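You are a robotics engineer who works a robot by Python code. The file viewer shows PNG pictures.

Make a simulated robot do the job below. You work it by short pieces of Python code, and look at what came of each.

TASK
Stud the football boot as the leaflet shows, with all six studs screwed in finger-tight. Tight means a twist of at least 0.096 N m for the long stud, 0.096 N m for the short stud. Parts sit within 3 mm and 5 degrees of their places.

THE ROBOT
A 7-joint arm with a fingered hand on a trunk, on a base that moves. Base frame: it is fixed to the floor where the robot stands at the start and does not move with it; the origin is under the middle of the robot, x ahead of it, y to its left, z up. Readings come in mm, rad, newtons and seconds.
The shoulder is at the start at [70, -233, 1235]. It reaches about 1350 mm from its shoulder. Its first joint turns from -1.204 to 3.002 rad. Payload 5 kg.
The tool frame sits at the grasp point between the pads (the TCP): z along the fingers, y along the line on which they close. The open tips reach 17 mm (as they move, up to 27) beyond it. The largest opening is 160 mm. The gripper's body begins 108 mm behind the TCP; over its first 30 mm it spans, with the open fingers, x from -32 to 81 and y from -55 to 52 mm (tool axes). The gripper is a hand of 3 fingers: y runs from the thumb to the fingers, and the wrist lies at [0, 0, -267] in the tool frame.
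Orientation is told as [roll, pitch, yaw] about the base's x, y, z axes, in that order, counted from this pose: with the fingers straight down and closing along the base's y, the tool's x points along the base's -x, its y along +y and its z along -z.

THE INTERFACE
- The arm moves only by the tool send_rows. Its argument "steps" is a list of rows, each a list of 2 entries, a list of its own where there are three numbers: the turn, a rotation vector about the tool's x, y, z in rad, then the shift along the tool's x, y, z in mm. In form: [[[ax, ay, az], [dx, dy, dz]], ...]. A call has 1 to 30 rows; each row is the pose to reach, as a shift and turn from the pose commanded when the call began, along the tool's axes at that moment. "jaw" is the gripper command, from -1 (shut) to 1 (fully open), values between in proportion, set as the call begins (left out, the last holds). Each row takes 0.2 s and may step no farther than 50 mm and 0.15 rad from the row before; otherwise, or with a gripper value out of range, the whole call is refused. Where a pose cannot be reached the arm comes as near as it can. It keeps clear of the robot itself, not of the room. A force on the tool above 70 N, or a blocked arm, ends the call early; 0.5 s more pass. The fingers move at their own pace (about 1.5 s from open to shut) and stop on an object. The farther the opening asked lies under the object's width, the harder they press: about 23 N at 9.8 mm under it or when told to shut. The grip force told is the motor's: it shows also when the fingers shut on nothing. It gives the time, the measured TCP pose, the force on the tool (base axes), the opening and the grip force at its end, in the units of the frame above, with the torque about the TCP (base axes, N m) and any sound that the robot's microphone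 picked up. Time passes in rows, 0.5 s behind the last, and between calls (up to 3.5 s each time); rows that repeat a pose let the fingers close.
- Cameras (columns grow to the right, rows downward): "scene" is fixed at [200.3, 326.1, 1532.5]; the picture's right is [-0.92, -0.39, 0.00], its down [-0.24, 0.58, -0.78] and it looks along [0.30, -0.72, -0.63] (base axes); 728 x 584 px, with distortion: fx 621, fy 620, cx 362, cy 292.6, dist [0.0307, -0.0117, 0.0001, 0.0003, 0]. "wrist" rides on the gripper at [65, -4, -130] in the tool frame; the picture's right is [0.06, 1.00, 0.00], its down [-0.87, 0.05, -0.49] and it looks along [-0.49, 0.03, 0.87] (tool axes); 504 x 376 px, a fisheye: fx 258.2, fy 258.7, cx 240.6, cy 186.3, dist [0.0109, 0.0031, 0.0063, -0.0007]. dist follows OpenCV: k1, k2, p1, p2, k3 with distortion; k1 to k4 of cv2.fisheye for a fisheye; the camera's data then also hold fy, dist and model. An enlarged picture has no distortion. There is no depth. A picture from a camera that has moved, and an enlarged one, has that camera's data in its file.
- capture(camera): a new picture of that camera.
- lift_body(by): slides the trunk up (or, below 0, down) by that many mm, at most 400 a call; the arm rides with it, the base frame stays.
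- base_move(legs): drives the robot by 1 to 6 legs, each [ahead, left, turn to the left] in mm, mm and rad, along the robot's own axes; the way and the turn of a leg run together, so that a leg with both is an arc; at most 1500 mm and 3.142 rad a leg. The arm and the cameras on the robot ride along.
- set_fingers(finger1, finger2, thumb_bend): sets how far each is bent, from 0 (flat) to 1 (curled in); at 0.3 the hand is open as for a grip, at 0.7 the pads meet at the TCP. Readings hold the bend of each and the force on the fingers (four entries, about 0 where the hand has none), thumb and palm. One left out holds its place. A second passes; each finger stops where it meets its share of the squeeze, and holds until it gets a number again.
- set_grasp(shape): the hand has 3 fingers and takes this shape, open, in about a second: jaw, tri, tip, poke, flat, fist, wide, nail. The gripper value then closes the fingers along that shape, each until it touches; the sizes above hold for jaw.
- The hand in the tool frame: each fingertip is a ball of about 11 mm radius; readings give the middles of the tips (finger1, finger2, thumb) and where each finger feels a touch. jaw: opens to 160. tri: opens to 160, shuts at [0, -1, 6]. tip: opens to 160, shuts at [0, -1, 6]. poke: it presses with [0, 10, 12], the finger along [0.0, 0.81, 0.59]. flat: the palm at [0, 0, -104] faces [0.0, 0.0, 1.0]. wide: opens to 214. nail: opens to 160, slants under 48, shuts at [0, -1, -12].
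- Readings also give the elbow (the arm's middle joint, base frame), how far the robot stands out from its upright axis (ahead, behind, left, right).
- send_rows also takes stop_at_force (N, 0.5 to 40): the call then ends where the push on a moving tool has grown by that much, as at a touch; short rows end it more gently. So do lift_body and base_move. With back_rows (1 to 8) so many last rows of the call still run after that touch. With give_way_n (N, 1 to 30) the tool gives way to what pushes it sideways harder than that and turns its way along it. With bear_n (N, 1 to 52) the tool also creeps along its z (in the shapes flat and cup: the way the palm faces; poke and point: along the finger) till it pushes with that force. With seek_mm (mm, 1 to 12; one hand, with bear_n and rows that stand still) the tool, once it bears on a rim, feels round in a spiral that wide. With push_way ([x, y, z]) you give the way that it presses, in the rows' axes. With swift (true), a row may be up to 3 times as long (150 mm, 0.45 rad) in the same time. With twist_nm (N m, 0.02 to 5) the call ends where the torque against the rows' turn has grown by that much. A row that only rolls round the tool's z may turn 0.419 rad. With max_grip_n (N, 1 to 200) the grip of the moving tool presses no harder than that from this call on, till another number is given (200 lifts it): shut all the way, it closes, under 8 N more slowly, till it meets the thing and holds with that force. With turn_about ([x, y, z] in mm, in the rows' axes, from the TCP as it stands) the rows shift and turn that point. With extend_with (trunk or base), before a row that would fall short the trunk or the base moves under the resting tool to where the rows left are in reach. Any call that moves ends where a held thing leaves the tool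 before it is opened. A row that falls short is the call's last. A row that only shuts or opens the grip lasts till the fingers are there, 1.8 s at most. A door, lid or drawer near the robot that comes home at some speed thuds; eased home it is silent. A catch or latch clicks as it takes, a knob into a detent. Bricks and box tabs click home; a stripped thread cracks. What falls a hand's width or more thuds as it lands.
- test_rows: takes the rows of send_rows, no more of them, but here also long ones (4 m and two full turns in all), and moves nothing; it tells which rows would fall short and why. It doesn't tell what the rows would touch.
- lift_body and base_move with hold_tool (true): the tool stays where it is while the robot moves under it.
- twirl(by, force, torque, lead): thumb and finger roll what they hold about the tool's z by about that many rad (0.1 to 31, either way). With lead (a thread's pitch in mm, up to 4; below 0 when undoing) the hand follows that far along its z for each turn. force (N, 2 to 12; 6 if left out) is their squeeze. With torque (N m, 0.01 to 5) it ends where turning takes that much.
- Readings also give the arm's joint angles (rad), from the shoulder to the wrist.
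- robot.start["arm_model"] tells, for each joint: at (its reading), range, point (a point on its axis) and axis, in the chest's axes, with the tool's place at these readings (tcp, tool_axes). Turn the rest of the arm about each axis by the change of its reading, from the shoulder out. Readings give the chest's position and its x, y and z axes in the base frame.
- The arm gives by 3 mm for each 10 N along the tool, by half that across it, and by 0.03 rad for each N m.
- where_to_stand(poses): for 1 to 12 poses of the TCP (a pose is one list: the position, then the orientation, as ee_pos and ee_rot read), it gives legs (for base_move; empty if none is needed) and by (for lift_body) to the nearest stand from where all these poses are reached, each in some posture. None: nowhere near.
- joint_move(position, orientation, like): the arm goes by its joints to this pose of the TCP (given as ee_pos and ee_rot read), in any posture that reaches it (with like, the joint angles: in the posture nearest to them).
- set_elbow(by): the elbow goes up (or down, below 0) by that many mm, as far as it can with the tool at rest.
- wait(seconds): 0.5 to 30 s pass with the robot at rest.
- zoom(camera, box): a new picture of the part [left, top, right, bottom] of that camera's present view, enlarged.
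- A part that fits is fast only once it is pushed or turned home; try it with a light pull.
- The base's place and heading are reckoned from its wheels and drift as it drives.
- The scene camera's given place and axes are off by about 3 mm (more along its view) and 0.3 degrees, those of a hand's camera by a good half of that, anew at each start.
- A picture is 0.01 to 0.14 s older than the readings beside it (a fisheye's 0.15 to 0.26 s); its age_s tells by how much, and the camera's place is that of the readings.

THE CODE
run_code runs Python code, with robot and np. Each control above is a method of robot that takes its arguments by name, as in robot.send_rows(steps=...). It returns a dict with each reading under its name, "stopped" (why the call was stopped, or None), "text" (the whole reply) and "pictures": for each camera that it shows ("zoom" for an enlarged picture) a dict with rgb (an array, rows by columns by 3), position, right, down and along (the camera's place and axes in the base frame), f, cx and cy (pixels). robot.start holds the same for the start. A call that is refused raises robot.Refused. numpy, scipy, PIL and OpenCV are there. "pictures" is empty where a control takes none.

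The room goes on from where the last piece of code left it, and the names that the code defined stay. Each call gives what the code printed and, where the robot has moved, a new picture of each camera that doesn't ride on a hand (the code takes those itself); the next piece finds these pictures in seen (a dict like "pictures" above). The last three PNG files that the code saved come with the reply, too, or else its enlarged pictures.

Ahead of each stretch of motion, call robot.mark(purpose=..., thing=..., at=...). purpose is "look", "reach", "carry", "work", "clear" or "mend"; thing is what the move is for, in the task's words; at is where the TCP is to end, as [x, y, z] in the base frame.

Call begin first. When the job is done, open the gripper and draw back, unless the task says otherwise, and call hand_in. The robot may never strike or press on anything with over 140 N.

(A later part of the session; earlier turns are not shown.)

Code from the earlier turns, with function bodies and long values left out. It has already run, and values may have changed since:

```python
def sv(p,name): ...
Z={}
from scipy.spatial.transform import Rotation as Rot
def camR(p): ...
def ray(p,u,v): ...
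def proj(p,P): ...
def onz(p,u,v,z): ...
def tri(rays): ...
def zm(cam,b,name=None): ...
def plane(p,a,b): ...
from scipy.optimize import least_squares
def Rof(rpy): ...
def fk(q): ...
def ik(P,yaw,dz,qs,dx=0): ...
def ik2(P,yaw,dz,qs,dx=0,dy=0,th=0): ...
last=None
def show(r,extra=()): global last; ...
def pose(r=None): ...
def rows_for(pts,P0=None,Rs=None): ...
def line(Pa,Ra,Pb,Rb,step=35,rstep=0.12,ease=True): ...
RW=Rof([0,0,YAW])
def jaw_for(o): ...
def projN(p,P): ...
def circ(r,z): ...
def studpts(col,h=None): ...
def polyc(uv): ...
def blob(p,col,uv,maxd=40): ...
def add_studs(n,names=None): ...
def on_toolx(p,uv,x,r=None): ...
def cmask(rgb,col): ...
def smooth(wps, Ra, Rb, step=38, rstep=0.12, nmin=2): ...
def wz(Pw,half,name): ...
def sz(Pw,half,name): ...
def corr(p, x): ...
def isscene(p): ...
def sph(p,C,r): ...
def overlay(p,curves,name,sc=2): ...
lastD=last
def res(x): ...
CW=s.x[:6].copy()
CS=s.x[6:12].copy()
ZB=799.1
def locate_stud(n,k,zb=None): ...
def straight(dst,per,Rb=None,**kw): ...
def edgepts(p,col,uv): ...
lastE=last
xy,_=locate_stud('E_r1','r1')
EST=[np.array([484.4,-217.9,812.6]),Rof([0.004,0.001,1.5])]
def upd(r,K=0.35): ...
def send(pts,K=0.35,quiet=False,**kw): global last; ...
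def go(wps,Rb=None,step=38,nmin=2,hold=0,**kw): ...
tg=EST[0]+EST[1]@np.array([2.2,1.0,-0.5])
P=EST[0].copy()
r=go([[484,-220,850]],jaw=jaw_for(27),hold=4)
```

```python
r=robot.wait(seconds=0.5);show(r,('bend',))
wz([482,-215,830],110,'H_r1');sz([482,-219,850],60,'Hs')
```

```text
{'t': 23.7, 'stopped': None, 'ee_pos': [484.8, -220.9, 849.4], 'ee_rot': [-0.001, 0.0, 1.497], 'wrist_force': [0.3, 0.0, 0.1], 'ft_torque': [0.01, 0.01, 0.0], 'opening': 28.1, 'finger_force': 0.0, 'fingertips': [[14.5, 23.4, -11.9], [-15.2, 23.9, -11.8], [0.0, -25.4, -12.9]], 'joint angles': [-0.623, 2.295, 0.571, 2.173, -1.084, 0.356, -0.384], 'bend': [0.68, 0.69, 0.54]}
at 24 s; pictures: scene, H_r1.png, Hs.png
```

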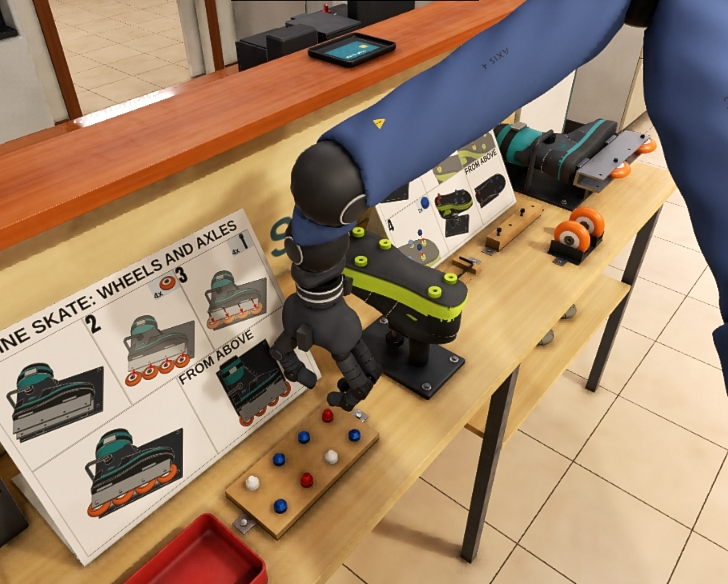

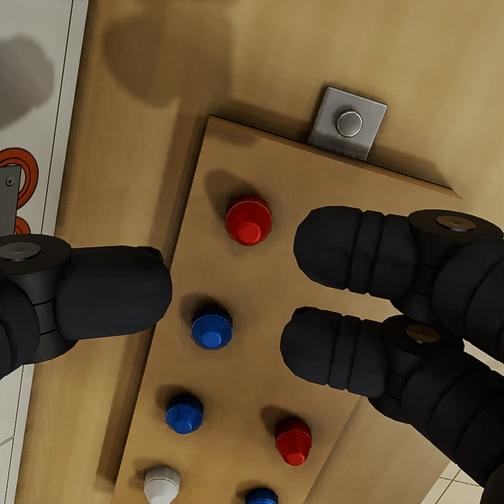

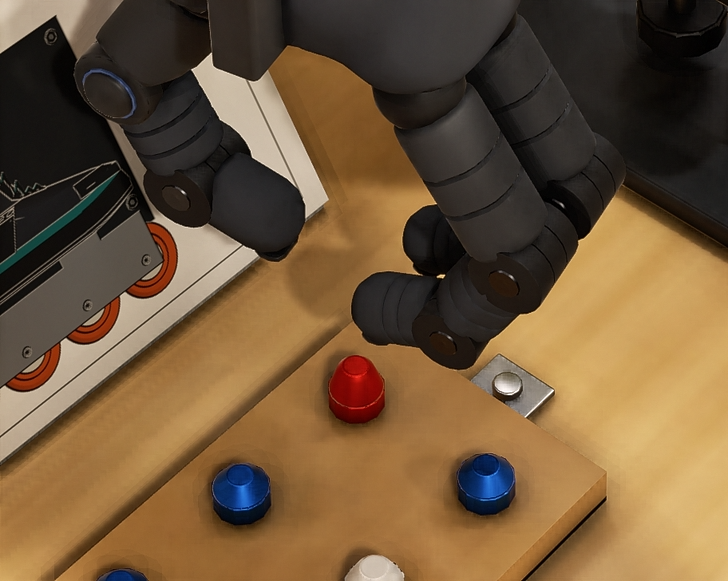

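```python
P,R=pose();lastH=last
pf=sz(P+R@np.array([0,30,-12]),26,'Hf');pt=sz(P+R@np.array([0,-35,-12]),26,'Ht')
pw=wz(P+R@np.array([0,38,-14]),65,'Hwf')
```

```text
at 24 s; pictures: Hf.png, Ht.png, Hwf.png
```

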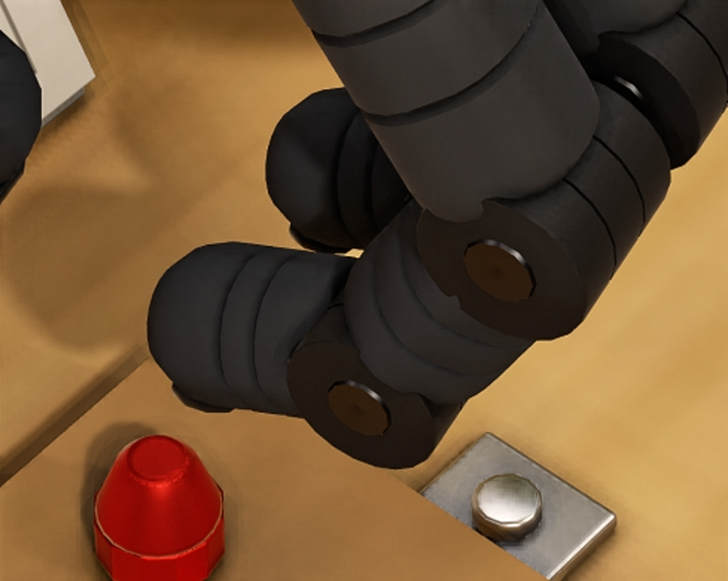

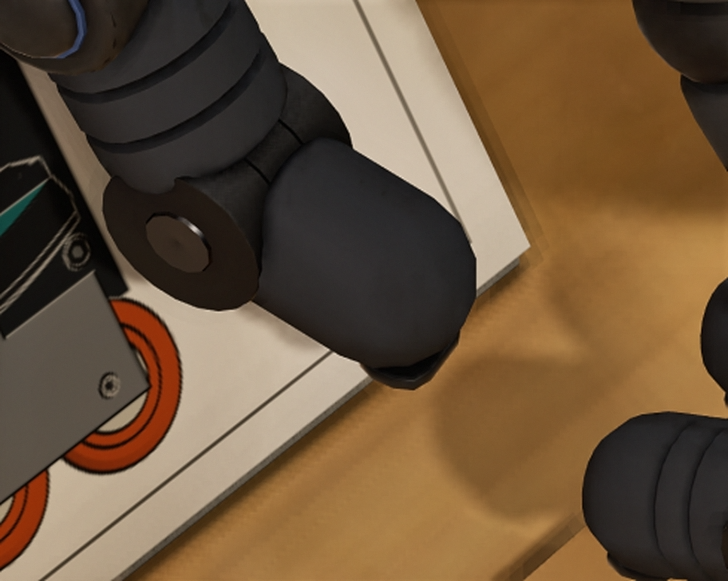

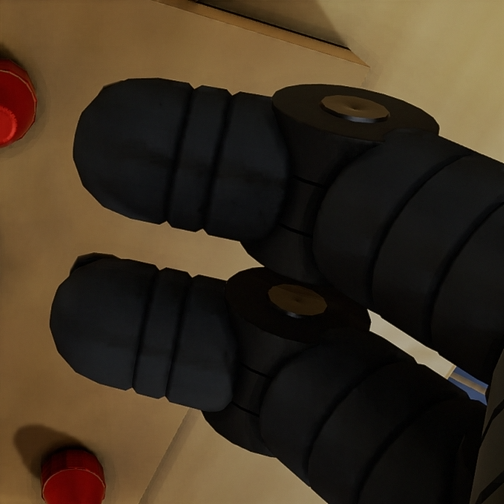

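```python
def f(x):
    y,z,w=x
    return np.r_[projN(corr(pw,CW),[P+R@[15+w,y,z]])[0]-[355,107],projN(corr(pw,CW),[P+R@[-15+w,y,z]])[0]-[297,299],projN(corr(pf,CS),[P+R@[-15-w,y,z]])[0]-[358,407]]
s1=least_squares(f,[45,-20,11]);print(s1.x,s1.fun)
qf=corr(pf,CS);qt=corr(pt,CS)
print('f2 pad',on_toolx(qf,(222,320),-15),'nail',on_toolx(qf,(176,392),-15),on_toolx(qf,(215,410),-20),'knuckle',on_toolx(qf,(358,407),-15-s1.x[2]),'mid',on_toolx(qf,(498,271),-15-s1.x[2]))
print('thumb pad',on_toolx(qt,(393,290),0),'nail',on_toolx(qt,(412,386),-5),on_toolx(qt,(457,340),5),'knuckle',on_toolx(qt,(176,244),-13))
print('px/mm',pf['f']/((P-pf['position'])@pf['along']))
```

```text
[ 47.116 -22.526  10.851] [ 0.272  9.198  3.576  7.065 -9.104 11.524]
f2 pad [-15.     23.064 -17.324] nail [-15.     15.818   0.111] [-20.     24.493  -6.148] knuckle [-25.851  48.433 -25.359] mid [-25.851  67.841 -59.917]
thumb pad [  0.    -24.569 -16.432] nail [ -5.    -19.353  -5.599] [  5.    -18.436  -5.156] knuckle [-13.   -48.86 -25.58]
px/mm 7.657784283124764
at 24 s; pictures: none, as the robot has not moved
```

```python
def stud_in_tool(name,k,zb=None):
    xy,a=locate_stud(name,k,zb);P,R=pose()
    return R.T@(np.r_[xy,ZB if zb is None else zb]-P),xy,a
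t,xy,a=stud_in_tool('H_r1','r1');print(t,xy,a)
Pst=EST[0]+EST[1]@t;print(Pst)
RW=Rof([0,0,1.27]);OFF=np.array([0,3.,0])
tg=Pst-RW@OFF
robot.mark(purpose='reach',thing='first long (red) stud',at=[float(tg[0]),float(tg[1]),794])
r=go([[tg[0],tg[1],815]],step=15,jaw=jaw_for(16),hold=1)
wz(Pst+[0,0,8],75,'I_r1');sz(Pst+[-10,0,15],45,'Is')
print(stud_in_tool('I_r1','r1'))
```

```text
[-1.19   2.566 50.297] [ 482.378 -219.528] 0.9900247276422726
[ 481.823 -218.945  799.492]
{'t': 25.0, 'stopped': None, 'ee_pos': [486.3, -220.6, 815.3], 'ee_rot': [0.009, -0.002, 1.272], 'wrist_force': [-0.7, 0.2, 0.3], 'ft_torque': [0.05, 0.01, 0.02], 'opening': 16.1, 'finger_force': 0.1, 'fingertips': [[15.1, 17.4, -11.4], [-14.6, 17.9, -12.1], [-0.4, -19.9, -13.0]], 'joint angles': [-0.684, 2.293, 0.569, 2.169, -1.058, 0.305, -0.155], 'finger forces': [0.1, 0.1, 0.0, 0.1, 0.0, 0.0]}
(array([ 1.571,  3.259, 16.227]), array([ 482.593, -221.068]), np.float64(0.9307959538119762))
at 25 s; pictures: scene, I_r1.png, Is.png
```

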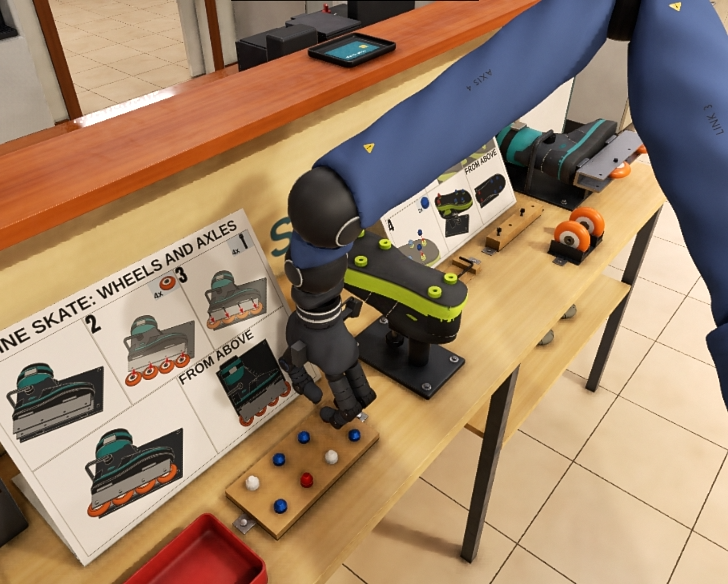

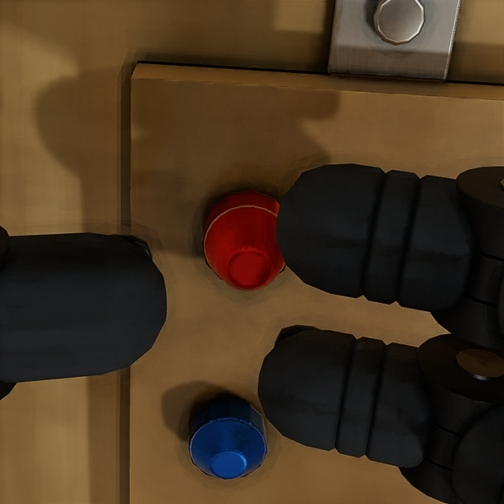

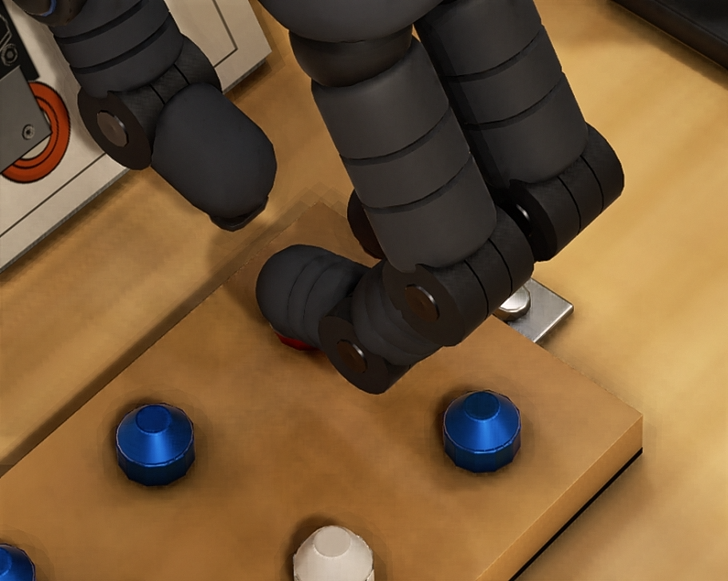

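```python
tg=EST[0]+EST[1]@np.array([1.4,0.5,0]);z0=EST[0][2]
r=send([(np.r_[tg[:2],z],RW) for z in [z0-3,z0-7,z0-11,z0-14,z0-16.5]+list(np.arange(z0-18,z0-27,-0.8))],stop_at_force=3);print(r['text'])
wz(Pst+[0,0,8],75,'J_r1');sz(Pst+[-10,0,15],45,'Js')
print(stud_in_tool('J_r1','r1'))
```

```text
{'t': 28.5, 'stopped': "stopped in row 15: the force on the tool changed by as much as was asked; the commanded pose now lies on the row's line, as far along as the tool got", 'ee_pos': [484.6, -222.0, 792.8], 'ee_rot': [-0.003, -0.002, 1.273], 'wrist_force': [-0.7, 0.0, 2.3], 'ft_torque': [0.0, 0.04, 0.01], 'opening': 16.0, 'finger_force': 0.1, 'fingertips': [[15.6, 19.6, -11.3], [-14.6, 17.9, -12.1], [-0.4, -19.9, -13.0]], 'joint angles': [-0.723, 2.285, 0.569, 2.178, -1.044, 0.253, -0.148], 'finger forces': [0.9, 0.7, 0.0, 0.0, 0.3, 0.0]}
t: 28.5
ee_pos: [484.6, -222.0, 792.8]
ee_rot: [-0.003, -0.002, 1.273]
wrist_force: [-0.7, 0.0, 2.3]
ft_torque: [0.0, 0.04, 0.01]
opening: 16.0
finger_force: 0.1
shape: nail
bend: [0.71, 0.71, 0.57]
finger forces: [0.9, 0.7, 0.0, 0.0, 0.3, 0.0]
fingertips: [[15.6, 19.6, -11.3], [-14.6, 17.9, -12.1], [-0.4, -19.9, -13.0]]
touch: [[15.2, 19.2, -1.3], [-14.7, 17.7, -1.1], [0.0, -18.8, -0.4]]
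joint angles: [-0.723, 2.285, 0.569, 2.178, -1.044, 0.253, -0.148]
elbow: [214.4, -497.2, 1349.2]
joints allow a turn about the tool's z of: [3.142, -2.793]
trunk travel left (down, up): [-476.0, 464.0]
robot x, y, heading: [-131.8, 149.9, -0.001]
stands out: [701.0, 280.0, 280.0, 751.0]
chest position: [-128.0, 141.9, 1084.4]
chest axes: [[1.0, 0.0019, -0.0033], [-0.0019, 1.0, 0.0047], [0.0033, -0.0047, 1.0]]
stopped in row 15: the force on the tool changed by as much as was asked; the commanded pose now lies on the row's line, as far along as the tool got
(array([ 0.472,  2.918, -6.31 ]), array([ 481.65 , -221.602]), np.float64(0.979508333779302))
at 28 s; pictures: scene, J_r1.png, Js.png
```

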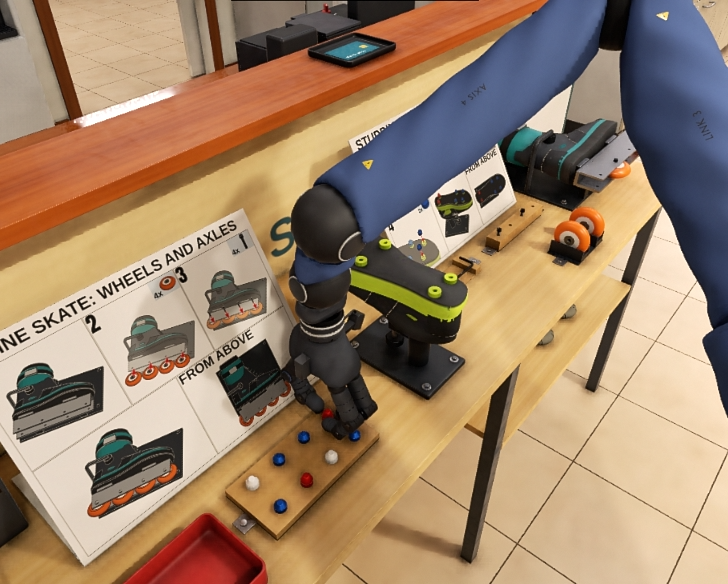

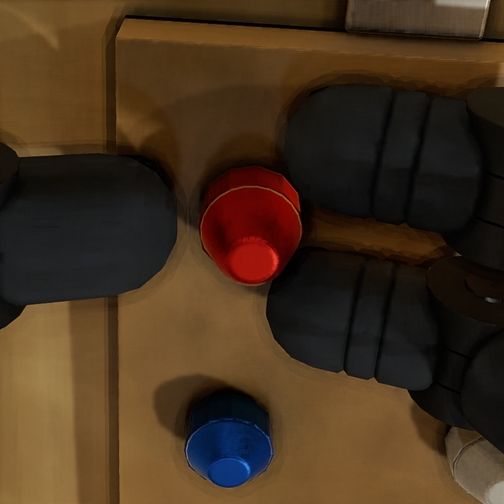

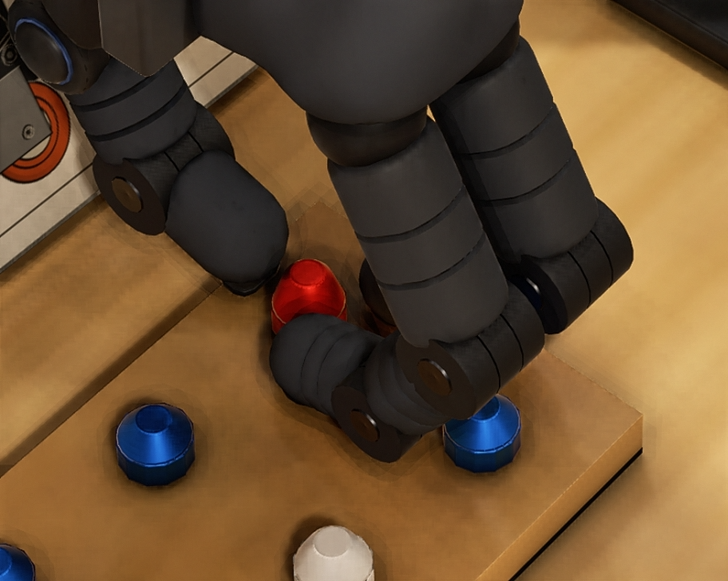

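```python
r=send([(EST[0].copy(),EST[1])]*6,jaw=-1,max_grip_n=5,bear_n=3);print(r['text'])
wz(Pst+[0,0,8],50,'K_r1');sz(Pst+[-10,0,15],45,'Ks')
```

```text
{'t': 30.4, 'stopped': None, 'ee_pos': [484.4, -219.8, 792.1], 'ee_rot': [-0.003, -0.004, 1.273], 'wrist_force': [0.5, 0.1, 4.1], 'ft_torque': [0.03, 0.01, -0.01], 'opening': 5.3, 'finger_force': 4.8, 'fingertips': [[15.4, 9.8, -11.3], [-15.0, 14.3, -12.4], [0.7, -15.3, -12.3]], 'joint angles': [-0.724, 2.285, 0.569, 2.18, -1.04, 0.253, -0.148], 'finger forces': [1.1, 6.1, 0.0, 0.0, 4.5, 0.0]}
t: 30.4
ee_pos: [484.4, -219.8, 792.1]
ee_rot: [-0.003, -0.004, 1.273]
wrist_force: [0.5, 0.1, 4.1]
mean force: [-0.72, 0.1, 2.98]
ft_torque: [0.03, 0.01, -0.01]
opening: 5.3
finger_force: 4.8
shape: nail
bend: [0.75, 0.73, 0.6]
finger forces: [1.1, 6.1, 0.0, 0.0, 4.5, 0.0]
fingertips: [[15.4, 9.8, -11.3], [-15.0, 14.3, -12.4], [0.7, -15.3, -12.3]]
touch: [[7.1, 5.5, -10.3], [-11.2, 8.4, -3.0], [1.1, -5.4, -9.9]]
joint angles: [-0.724, 2.285, 0.569, 2.18, -1.04, 0.253, -0.148]
elbow: [214.4, -497.2, 1349.2]
joints allow a turn about the tool's z of: [3.142, -2.793]
trunk travel left (down, up): [-476.0, 464.0]
robot x, y, heading: [-131.8, 149.9, -0.001]
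stands out: [699.0, 280.0, 280.0, 751.0]
chest position: [-128.1, 142.0, 1084.4]
chest axes: [[1.0, 0.002, -0.0033], [-0.002, 1.0, 0.0046], [0.0033, -0.0046, 1.0]]
at 30 s; pictures: scene, K_r1.png, Ks.png
```

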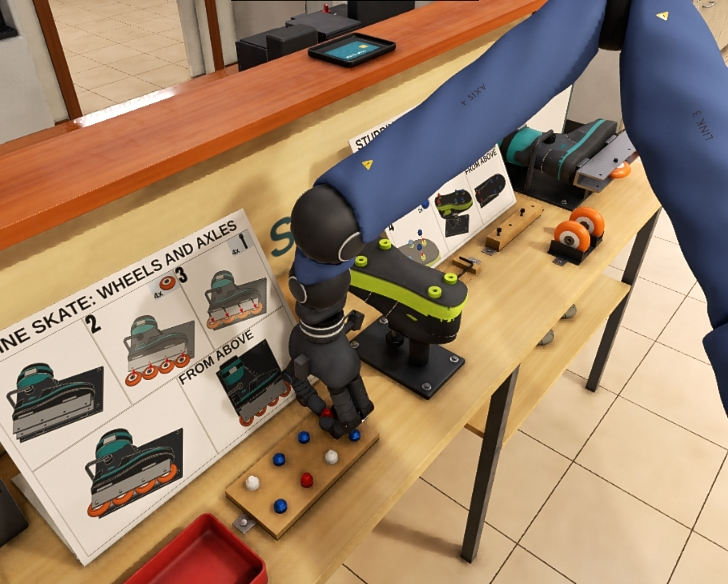

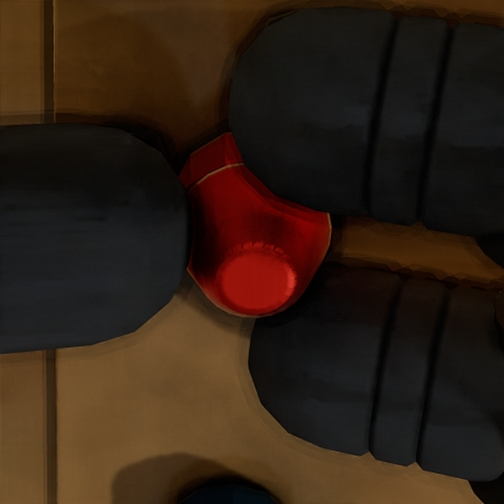

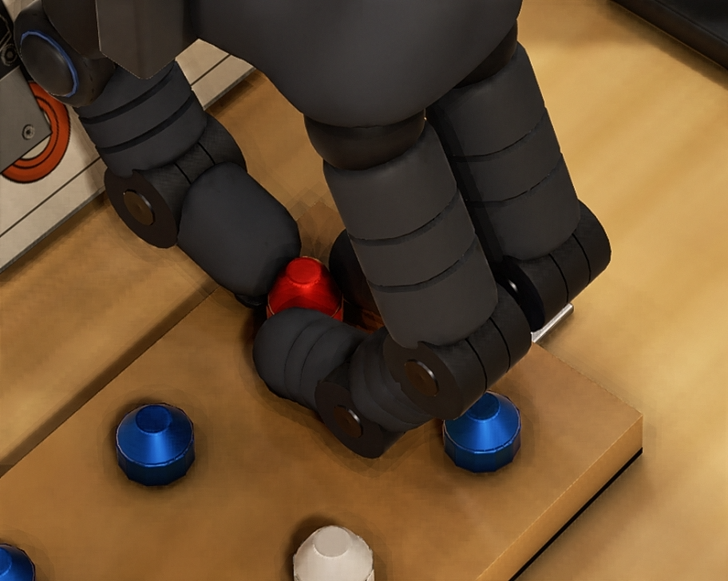

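```python
robot.mark(purpose='carry',thing='first long (red) stud',at=[484,-221,797])
P=EST[0].copy()
r=send([(P+[0,0,d],EST[1]) for d in (1,2.5,4,5,5,5)]);print(r['text'])
wz(Pst+[0,0,12],50,'L_r1');sz(Pst+[-10,0,15],30,'Ls')
```

```text
{'t': 32.7, 'stopped': None, 'ee_pos': [486.3, -218.9, 796.2], 'ee_rot': [-0.003, -0.002, 1.273], 'wrist_force': [-1.7, 2.4, 0.4], 'ft_torque': [0.01, 0.02, -0.01], 'opening': 1.9, 'finger_force': 4.8, 'fingertips': [[15.4, 9.8, -11.3], [-15.1, 12.1, -11.6], [0.4, -13.3, -13.1]], 'joint angles': [-0.719, 2.288, 0.569, 2.175, -1.044, 0.26, -0.148], 'finger forces': [3.0, 5.3, 0.0, 0.0, 2.8, 0.0]}
t: 32.7
ee_pos: [486.3, -218.9, 796.2]
ee_rot: [-0.003, -0.002, 1.273]
wrist_force: [-1.7, 2.4, 0.4]
mean force: [-0.49, 1.26, 0.55]
ft_torque: [0.01, 0.02, -0.01]
opening: 1.9
finger_force: 4.8
shape: nail
bend: [0.75, 0.74, 0.85]
finger forces: [3.0, 5.3, 0.0, 0.0, 2.8, 0.0]
fingertips: [[15.4, 9.8, -11.3], [-15.1, 12.1, -11.6], [0.4, -13.3, -13.1]]
touch: [[8.2, 5.5, -8.2], [-8.8, 5.6, -4.3], [0.2, -3.0, -9.8]]
joint angles: [-0.719, 2.288, 0.569, 2.175, -1.044, 0.26, -0.148]
elbow: [218.2, -494.7, 1352.6]
joints allow a turn about the tool's z of: [3.142, -2.793]
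trunk travel left (down, up): [-476.0, 464.0]
robot x, y, heading: [-131.8, 149.9, -0.001]
stands out: [699.0, 280.0, 280.0, 749.0]
chest position: [-128.0, 142.1, 1084.4]
chest axes: [[1.0, 0.002, -0.0033], [-0.002, 1.0, 0.0045], [0.0034, -0.0045, 1.0]]
at 33 s; pictures: scene, L_r1.png, Ls.png
```

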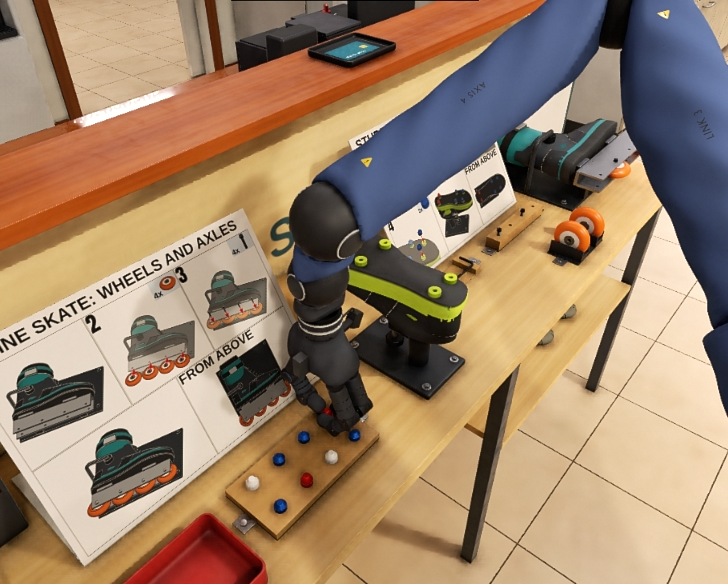

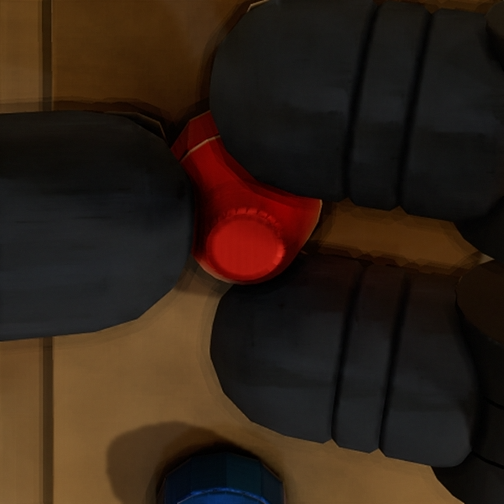

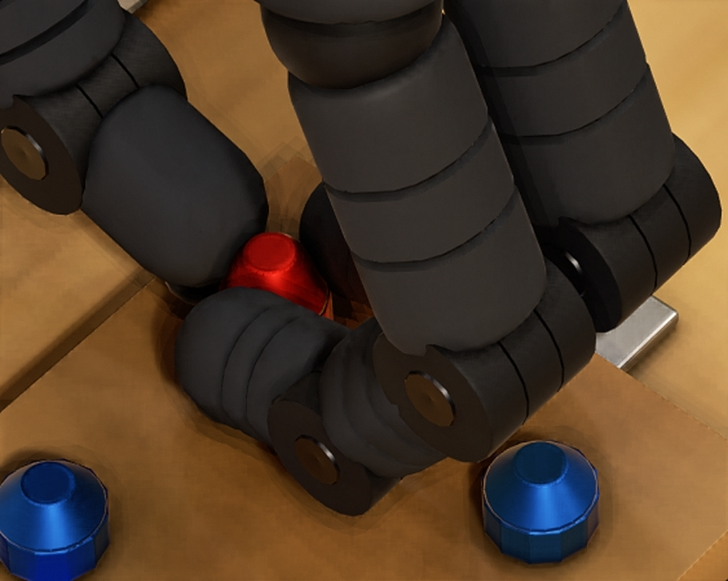

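```python
def toolcam(p,r=None):
    # the picture's camera in the tool frame (constant mount)
    q=dict(p);q['position']=CAMP.copy();q['right'],q['down'],q['along']=CAMR.T;return q
P,R=pose();q=Z['L_r1']
print(R.T@(q['position']-P),(R.T@camR(q)).T)
acc=[]
for n,rr in (('L_r1',last),('H_r1',lastH),('E_r1',lastE),('D_r1',lastD)):
    P,R=pose(rr);q=Z[n];acc.append((R.T@(q['position']-P),R.T@camR(q)));print(acc[-1][0],Rot.from_matrix(acc[-1][1]).as_rotvec())
CAMP=np.mean([a[0] for a in acc],0);CAMR=Rot.from_matrix([a[1] for a in acc]).mean().as_matrix()
def tray(n,u,v): return ray(toolcam(Z[n]),u,v)
def at_z(n,u,v,z):
    o,d=tray(n,u,v);return o+d*(z-o[2])/d[2]
print('J top',at_z('J_r1',256,259,-6.3-17.5),'K top',at_z('K_r1',257,280,-7-17.5),'L top',[at_z('L_r1',245,247,z-17.5) for z in (-7,-5,-3)])
print('K edge',[at_z('K_r1',*uv,-7-7.4) for uv in [(190,187),(240,165),(330,222)]])
print('L edge',[at_z('L_r1',*uv,-7-7.4) for uv in [(184,162),(219,139),(320,205)]])
p=wz(Pst+[0,10,5],150,'L_wide')
for n in ('K_r1','L_r1'): overlay(Z[n],[],n+'o.png')
```

```text
[  67.302   -2.818 -129.327] [[ 0.062  0.998  0.   ]
 [-0.87   0.054 -0.491]
 [-0.49   0.03   0.871]]
[  67.302   -2.818 -129.327] [-0.411 -0.387  1.473]
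[  65.872   -4.299 -131.096] [-0.416 -0.388  1.473]
[  64.713   -2.8   -130.369] [-0.413 -0.387  1.471]
[  62.732   -3.164 -130.639] [-0.414 -0.386  1.473]
J top [  1.124   4.083 -23.8  ] K top [  1.819   2.726 -24.5  ] L top [array([  4.058,   2.9  , -24.5  ]), array([  2.904,   3.017, -22.5  ]), array([  1.749,   3.133, -20.5  ])]
K edge [array([  6.416,  -4.315, -14.4  ]), array([  9.219,   0.63 , -14.4  ]), array([  3.249,  10.373, -14.4  ])]
L edge [array([  7.827,  -3.425, -14.4  ]), array([ 10.624,  -0.025, -14.4  ]), array([  3.734,  10.9  , -14.4  ])]
at 33 s; pictures: L_wide.png, K_r1o.png, L_r1o.png
```

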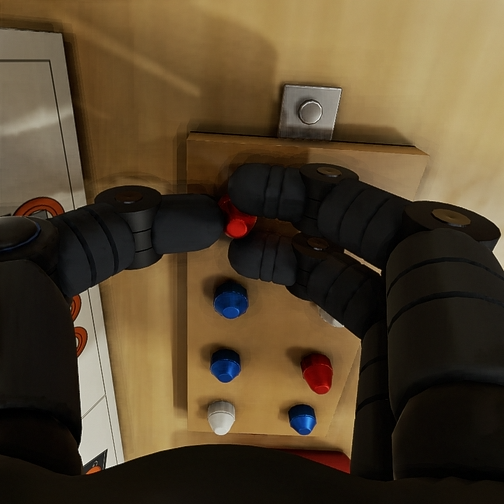

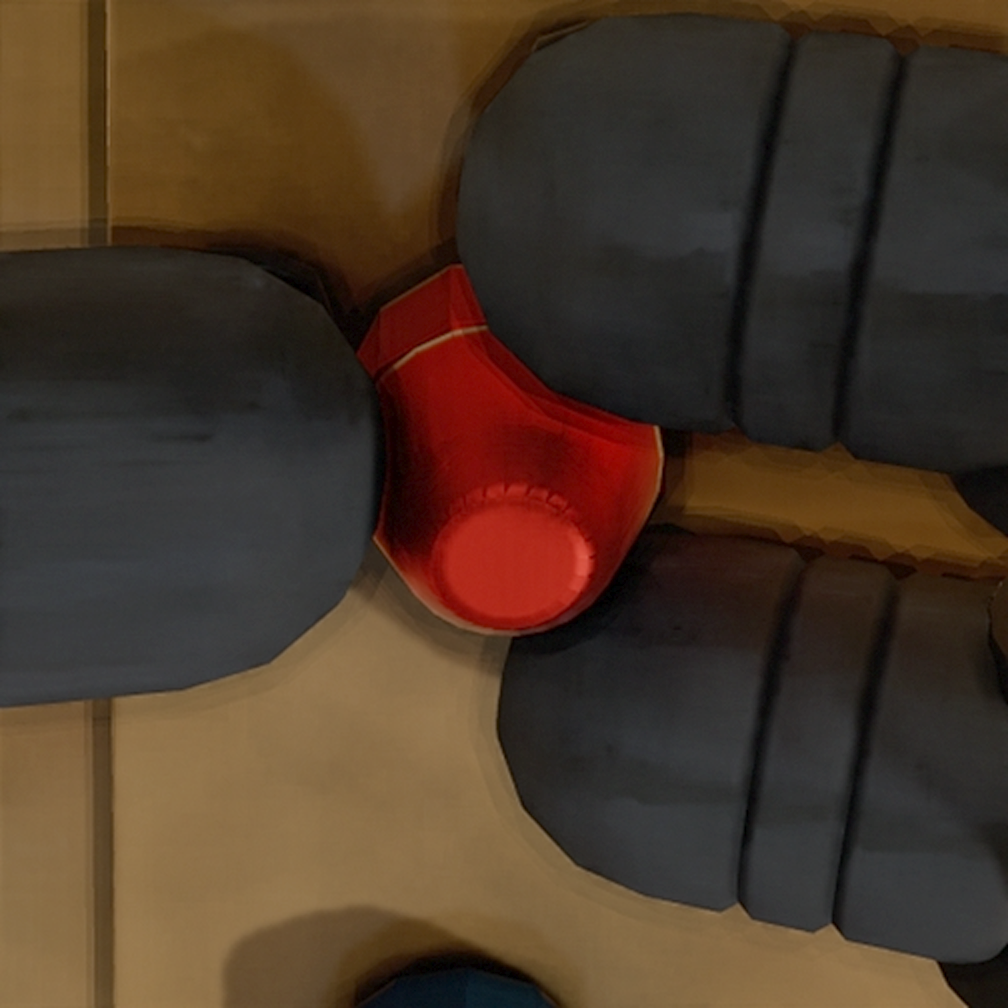

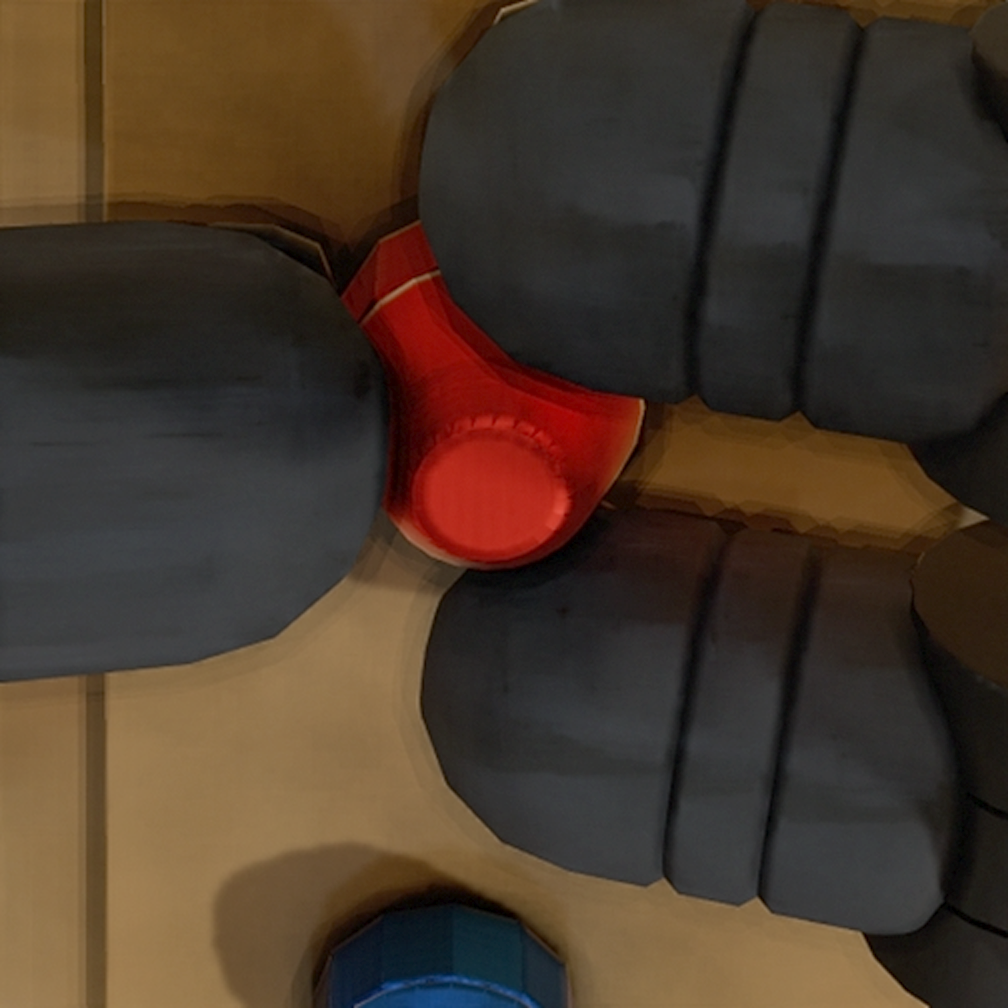

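```python
CAMP=np.array([65,-4,-130.])
def top_h(n,uv,xy=(481.9,-219.6)):
    o,d=ray(corr(Z[n],CS),*uv);t=((np.array(xy)-o[:2])@d[:2])/(d[:2]@d[:2]);return o+t*d
for n,uv in (('Js',(307,273)),('Ks',(306,270)),('Ls',(268,252))): print(n,top_h(n,uv))
r=robot.wait(seconds=1.5);print(r['text']);last=r
sz(Pst+[0,0,15],22,'Ms');wz(Pst+[0,0,12],50,'M_r1')
```

```text
Js [ 481.335 -219.893  814.706]
Ks [ 481.509 -219.803  815.77 ]
Ls [ 482.609 -219.23   817.62 ]
t: 34.2
ee_pos: [486.0, -218.9, 796.0]
ee_rot: [-0.003, -0.002, 1.273]
wrist_force: [0.8, 2.7, 1.2]
mean force: [0.42, 2.37, 0.91]
ft_torque: [-0.01, -0.03, 0.01]
opening: 1.9
finger_force: 5.3
shape: nail
bend: [0.75, 0.74, 0.85]
finger forces: [2.7, 5.7, 0.0, 0.0, 3.4, 0.0]
fingertips: [[15.4, 9.8, -11.3], [-14.8, 10.9, -12.0], [0.4, -13.3, -13.1]]
touch: [[8.5, 5.4, -8.4], [-8.2, 5.5, -5.0], [-0.9, -4.1, -9.0]]
joint angles: [-0.719, 2.286, 0.569, 2.176, -1.044, 0.26, -0.148]
elbow: [217.7, -498.0, 1349.8]
trunk travel left (down, up): [-476.0, 464.0]
robot x, y, heading: [-131.8, 149.9, -0.001]
stands out: [699.0, 280.0, 280.0, 750.0]
chest position: [-127.9, 142.1, 1084.4]
chest axes: [[1.0, 0.0019, -0.0035], [-0.0019, 1.0, 0.0045], [0.0035, -0.0045, 1.0]]
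at 34 s; pictures: scene, Ms.png, M_r1.png
```

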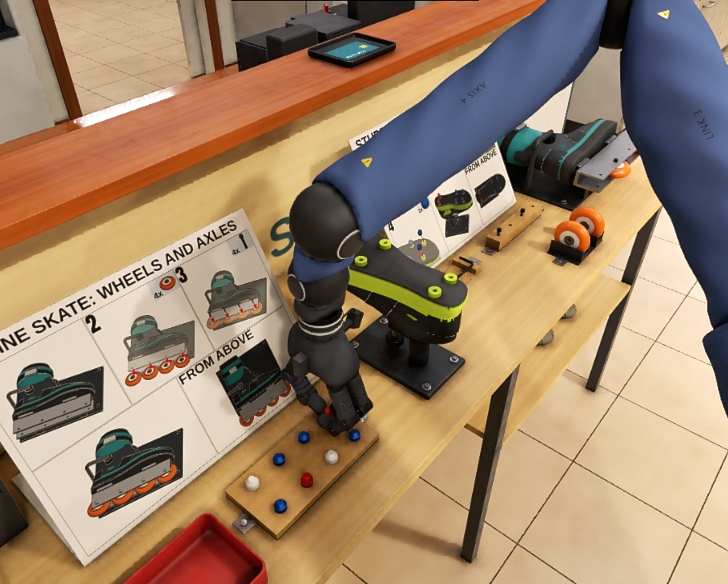

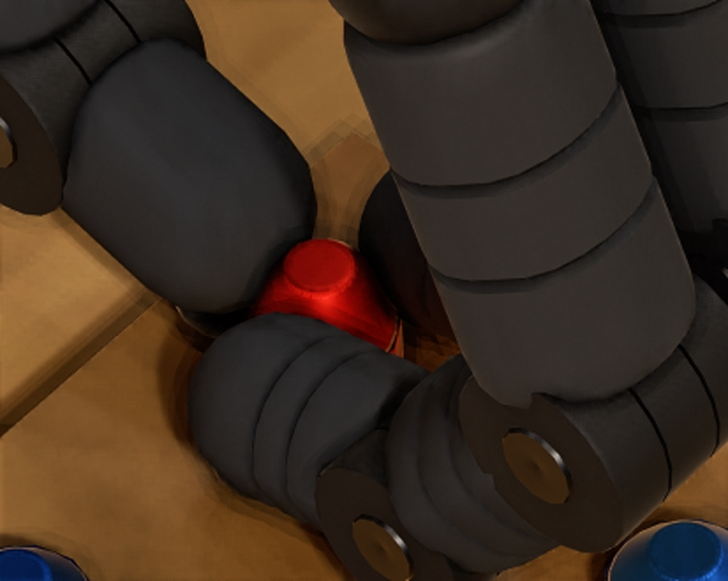

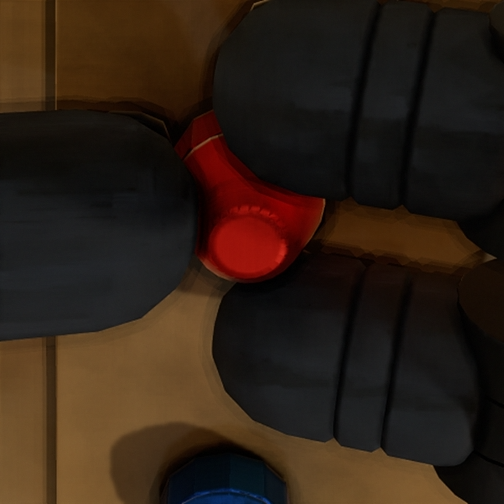

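```python
for n,uv,z in (('J_r1',(229,387),-6.3),('K_r1',(228,477),-7),('L_r1',(217,452),-3),('M_r1',(221,451),-3)): print(n,at_z(n,*uv,z))
# stud features (tool frame)
print('top',at_z('J_r1',256,259,-6.3-17.5),at_z('K_r1',257,281,-7-17.5),[at_z('L_r1',245,247,z-17.5) for z in (-7,-5,-3)])
print('K base corner',at_z('K_r1',228,132,-7),at_z('K_r1',191,152,-7),'edge',at_z('K_r1',229,166,-14.4))
for z in (-7,-5,-3): print('L base corner',at_z('L_r1',190,120,z),at_z('L_r1',171,149,z),'edge',at_z('L_r1',200,146,z-7.4),at_z('L_r1',320,205,z-7.4))
```

```text
J_r1 [-38.602   1.481  -6.3  ]
K_r1 [-37.251   1.368  -7.   ]
L_r1 [-38.665   1.991  -3.   ]
M_r1 [-38.649   2.258  -3.   ]
top [  1.184   3.329 -23.8  ] [  1.765   1.984 -24.5  ] [array([  4.11,   2.15, -24.5 ]), array([  2.955,   2.266, -22.5  ]), array([  1.801,   2.383, -20.5  ])]
K base corner [ 9.456 -1.377 -7.   ] [ 6.881 -5.185 -7.   ] edge [  9.057  -1.214 -14.4  ]
L base corner [ 9.186 -3.764 -7.   ] [ 5.657 -5.632 -7.   ] edge [  9.743  -2.629 -14.4  ] [  3.769  10.126 -14.4  ]
L base corner [ 8.278 -3.761 -5.   ] [ 4.692 -5.658 -5.   ] edge [  8.787  -2.605 -12.4  ] [  2.709  10.371 -12.4  ]
L base corner [ 7.371 -3.757 -3.   ] [ 3.727 -5.685 -3.   ] edge [  7.831  -2.582 -10.4  ] [  1.65   10.615 -10.4  ]
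at 34 s; pictures: none, as the robot has not moved
```

```python
robot.mark(purpose='mend',thing='first long (red) stud',at=[486,-218,798])
def tf(r):
    P,R=pose(r);return R.T@np.array(r.get('mean force',r['wrist_force']))
def brief(r):
    print(r['t'],r['stopped'],'pos',r['ee_pos'],'Ftool',tf(r).round(2),'open',r['opening'],'grip',r['finger_force'],r['finger forces'],'\n  tips',r['fingertips'],'touch',r.get('touch'))
tg=EST[0]+EST[1]@np.array([-2.0,0.3,0])
r=send([(tg,EST[1])]*4,K=0,quiet=True);brief(r)
wz(Pst+[0,0,12],50,'N_r1');sz(Pst+[0,0,15],22,'Ns')
print(r.keys())
```

```text
35.0 None pos [486.7, -218.3, 795.8] Ftool [0.22 0.89 0.22] open 1.8 grip 3.4 [3.1, 2.3, 0.0, 0.0, 2.6, 0.0] 
  tips [[15.4, 9.8, -11.3], [-15.0, 11.3, -11.2], [0.4, -13.3, -13.1]] touch [[8.5, 5.7, -7.5], [-7.8, 7.4, -8.1], [0.1, -2.3, -9.9]]
dict_keys(['stopped', 'text', 't', 'ee_pos', 'ee_rot', 'wrist_force', 'mean force', 'ft_torque', 'opening', 'finger_force', 'shape', 'bend', 'finger forces', 'fingertips', 'touch', 'joint angles', 'elbow', "joints allow a turn about the tool's z of", 'trunk travel left (down, up)', 'robot x, y, heading', 'stands out', 'chest position', 'chest axes', 'pictures'])
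at 35 s; pictures: scene, N_r1.png, Ns.png
```

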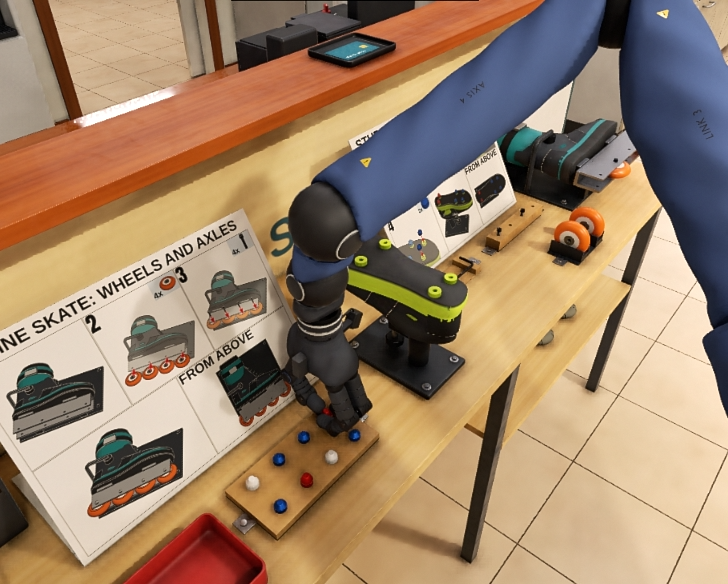

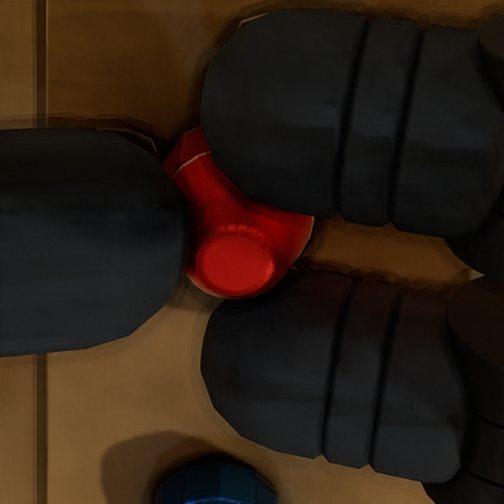

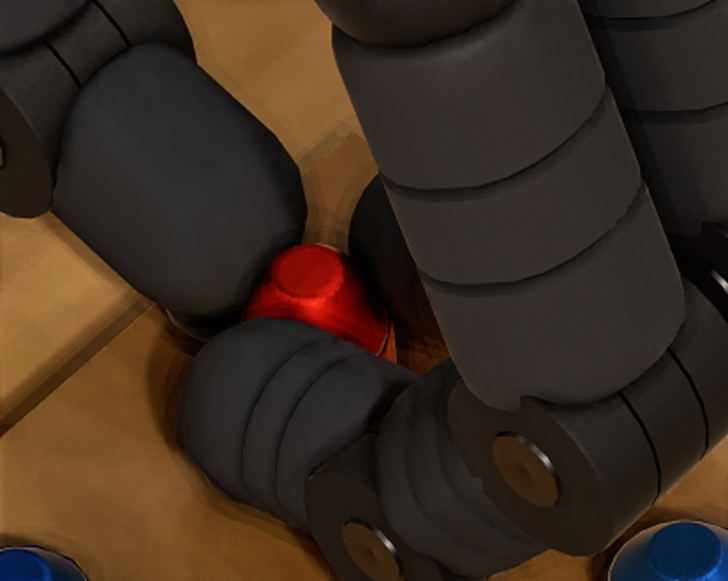

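```python
print(top_h('Ms',(320,266)),top_h('Ns',(308,273)))
tg=EST[0]+EST[1]@np.array([0,1.8,0])
r=send([(tg,EST[1]),(tg,EST[1])]+[(tg+[0,0,d],EST[1]) for d in (0.8,1.6,2.5,2.5,2.5)],K=0,quiet=True);brief(r)
wz(Pst+[0,0,12],50,'O_r1');sz(Pst+[0,0,15],22,'Os')
```

```text
[ 482.021 -219.537  817.288] [ 483.248 -218.896  816.233]
36.5 None pos [484.4, -218.7, 799.6] Ftool [-0.01 -0.59  0.04] open 0.6 grip 2.8 [0.9, 1.1, 0.0, 0.0, 1.8, 0.0] 
  tips [[14.9, 7.9, -12.4], [-15.1, 9.8, -12.0], [0.4, -13.3, -13.1]] touch [[7.2, 6.9, -8.8], [-7.0, 5.3, -6.8], [0.6, -3.7, -3.5]]
at 37 s; pictures: scene, O_r1.png, Os.png
```

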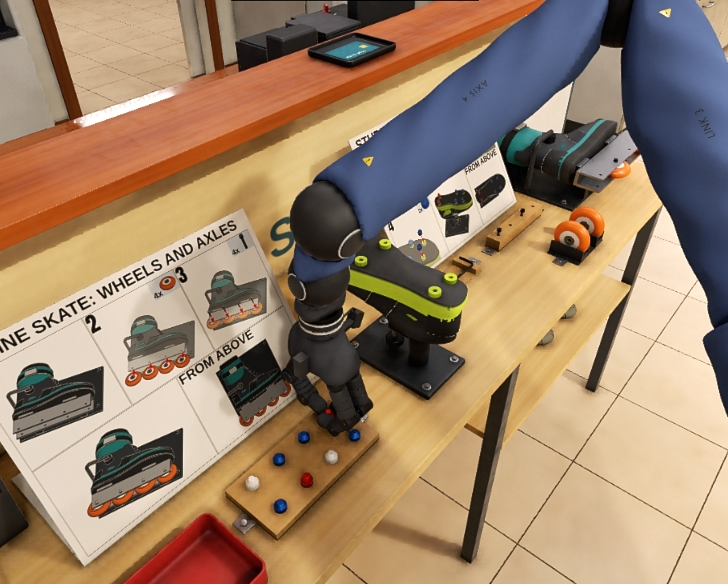

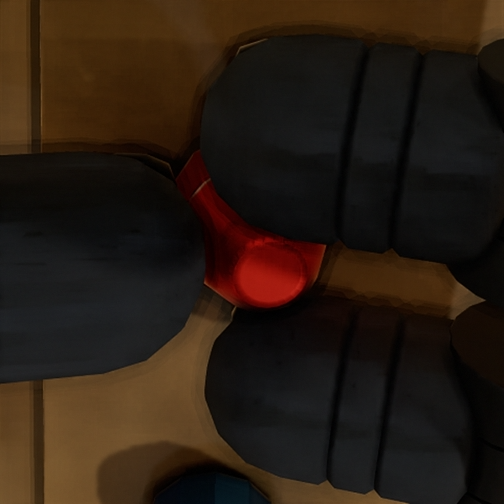

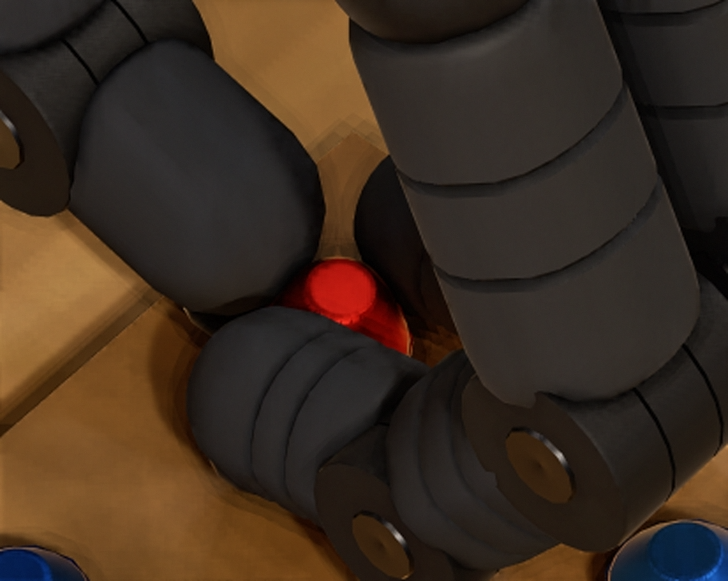

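```python
# scene positions of finger2 knuckle pin (rigid enough) vs stud top, and tool-frame rays
for n,uv in (('Js',(307,273)),('Ks',(306,270)),('Ls',(268,252)),('Ms',(320,266)),('Ns',(308,273)),('Os',(340,289))): print(n,top_h(n,uv))
for n,uv,b in (('J_r1',(256,259),(229,387)),('K_r1',(257,281),(228,477)),('M_r1',(248,246),(221,451)),('N_r1',(235,263),(216,457)),('O_r1',(269,273),(213,470))):
    print(n,[at_z(n,*uv,z).round(1) for z in (-24.5,-20.5,-18)],'b1',[at_z(n,*b,z).round(1) for z in (-7,-3,0)])
for n in ('N_r1','O_r1'): overlay(Z[n],[],n+'o.png')
overlay(Z['Os'],[],'Oso.png')
```

```text
Js [ 481.335 -219.893  814.706]
Ks [ 481.509 -219.803  815.77 ]
Ls [ 482.609 -219.23   817.62 ]
Ms [ 482.021 -219.537  817.288]
Ns [ 483.248 -218.896  816.233]
Os [ 480.14  -220.507  813.177]
J_r1 [array([  1.6,   3.3, -24.5]), array([ -0.8,   3.6, -20.5]), array([ -2.3,   3.7, -18. ])] b1 [array([-38. ,   1.4,  -7. ]), array([-41.4,   1.6,  -3. ]), array([-43.9,   1.8,   0. ])]
K_r1 [array([  1.8,   2. , -24.5]), array([ -0.6,   2.2, -20.5]), array([ -2.1,   2.4, -18. ])] b1 [array([-37.3,   1.4,  -7. ]), array([-40.6,   1.5,  -3. ]), array([-43.1,   1.7,   0. ])]
M_r1 [array([  4.1,   2.3, -24.5]), array([  1.8,   2.5, -20.5]), array([  0.4,   2.6, -18. ])] b1 [array([-35.4,   2.1,  -7. ]), array([-38.6,   2.3,  -3. ]), array([-41.1,   2.4,   0. ])]
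N_r1 [array([  4.1,   2.2, -24.5]), array([  1.8,   2.4, -20.5]), array([  0.4,   2.6, -18. ])] b1 [array([-33.6,   2.8,  -7. ]), array([-36.8,   3.1,  -3. ]), array([-39.2,   3.2,   0. ])]
O_r1 [array([  5.8,   4. , -24.5]), array([  3.6,   4.3, -20.5]), array([  2.2,   4.5, -18. ])] b1 [array([-32. ,   0.7,  -7. ]), array([-35.1,   0.9,  -3. ]), array([-37.5,   1. ,   0. ])]
at 37 s; pictures: N_r1o.png, O_r1o.png, Oso.png
```

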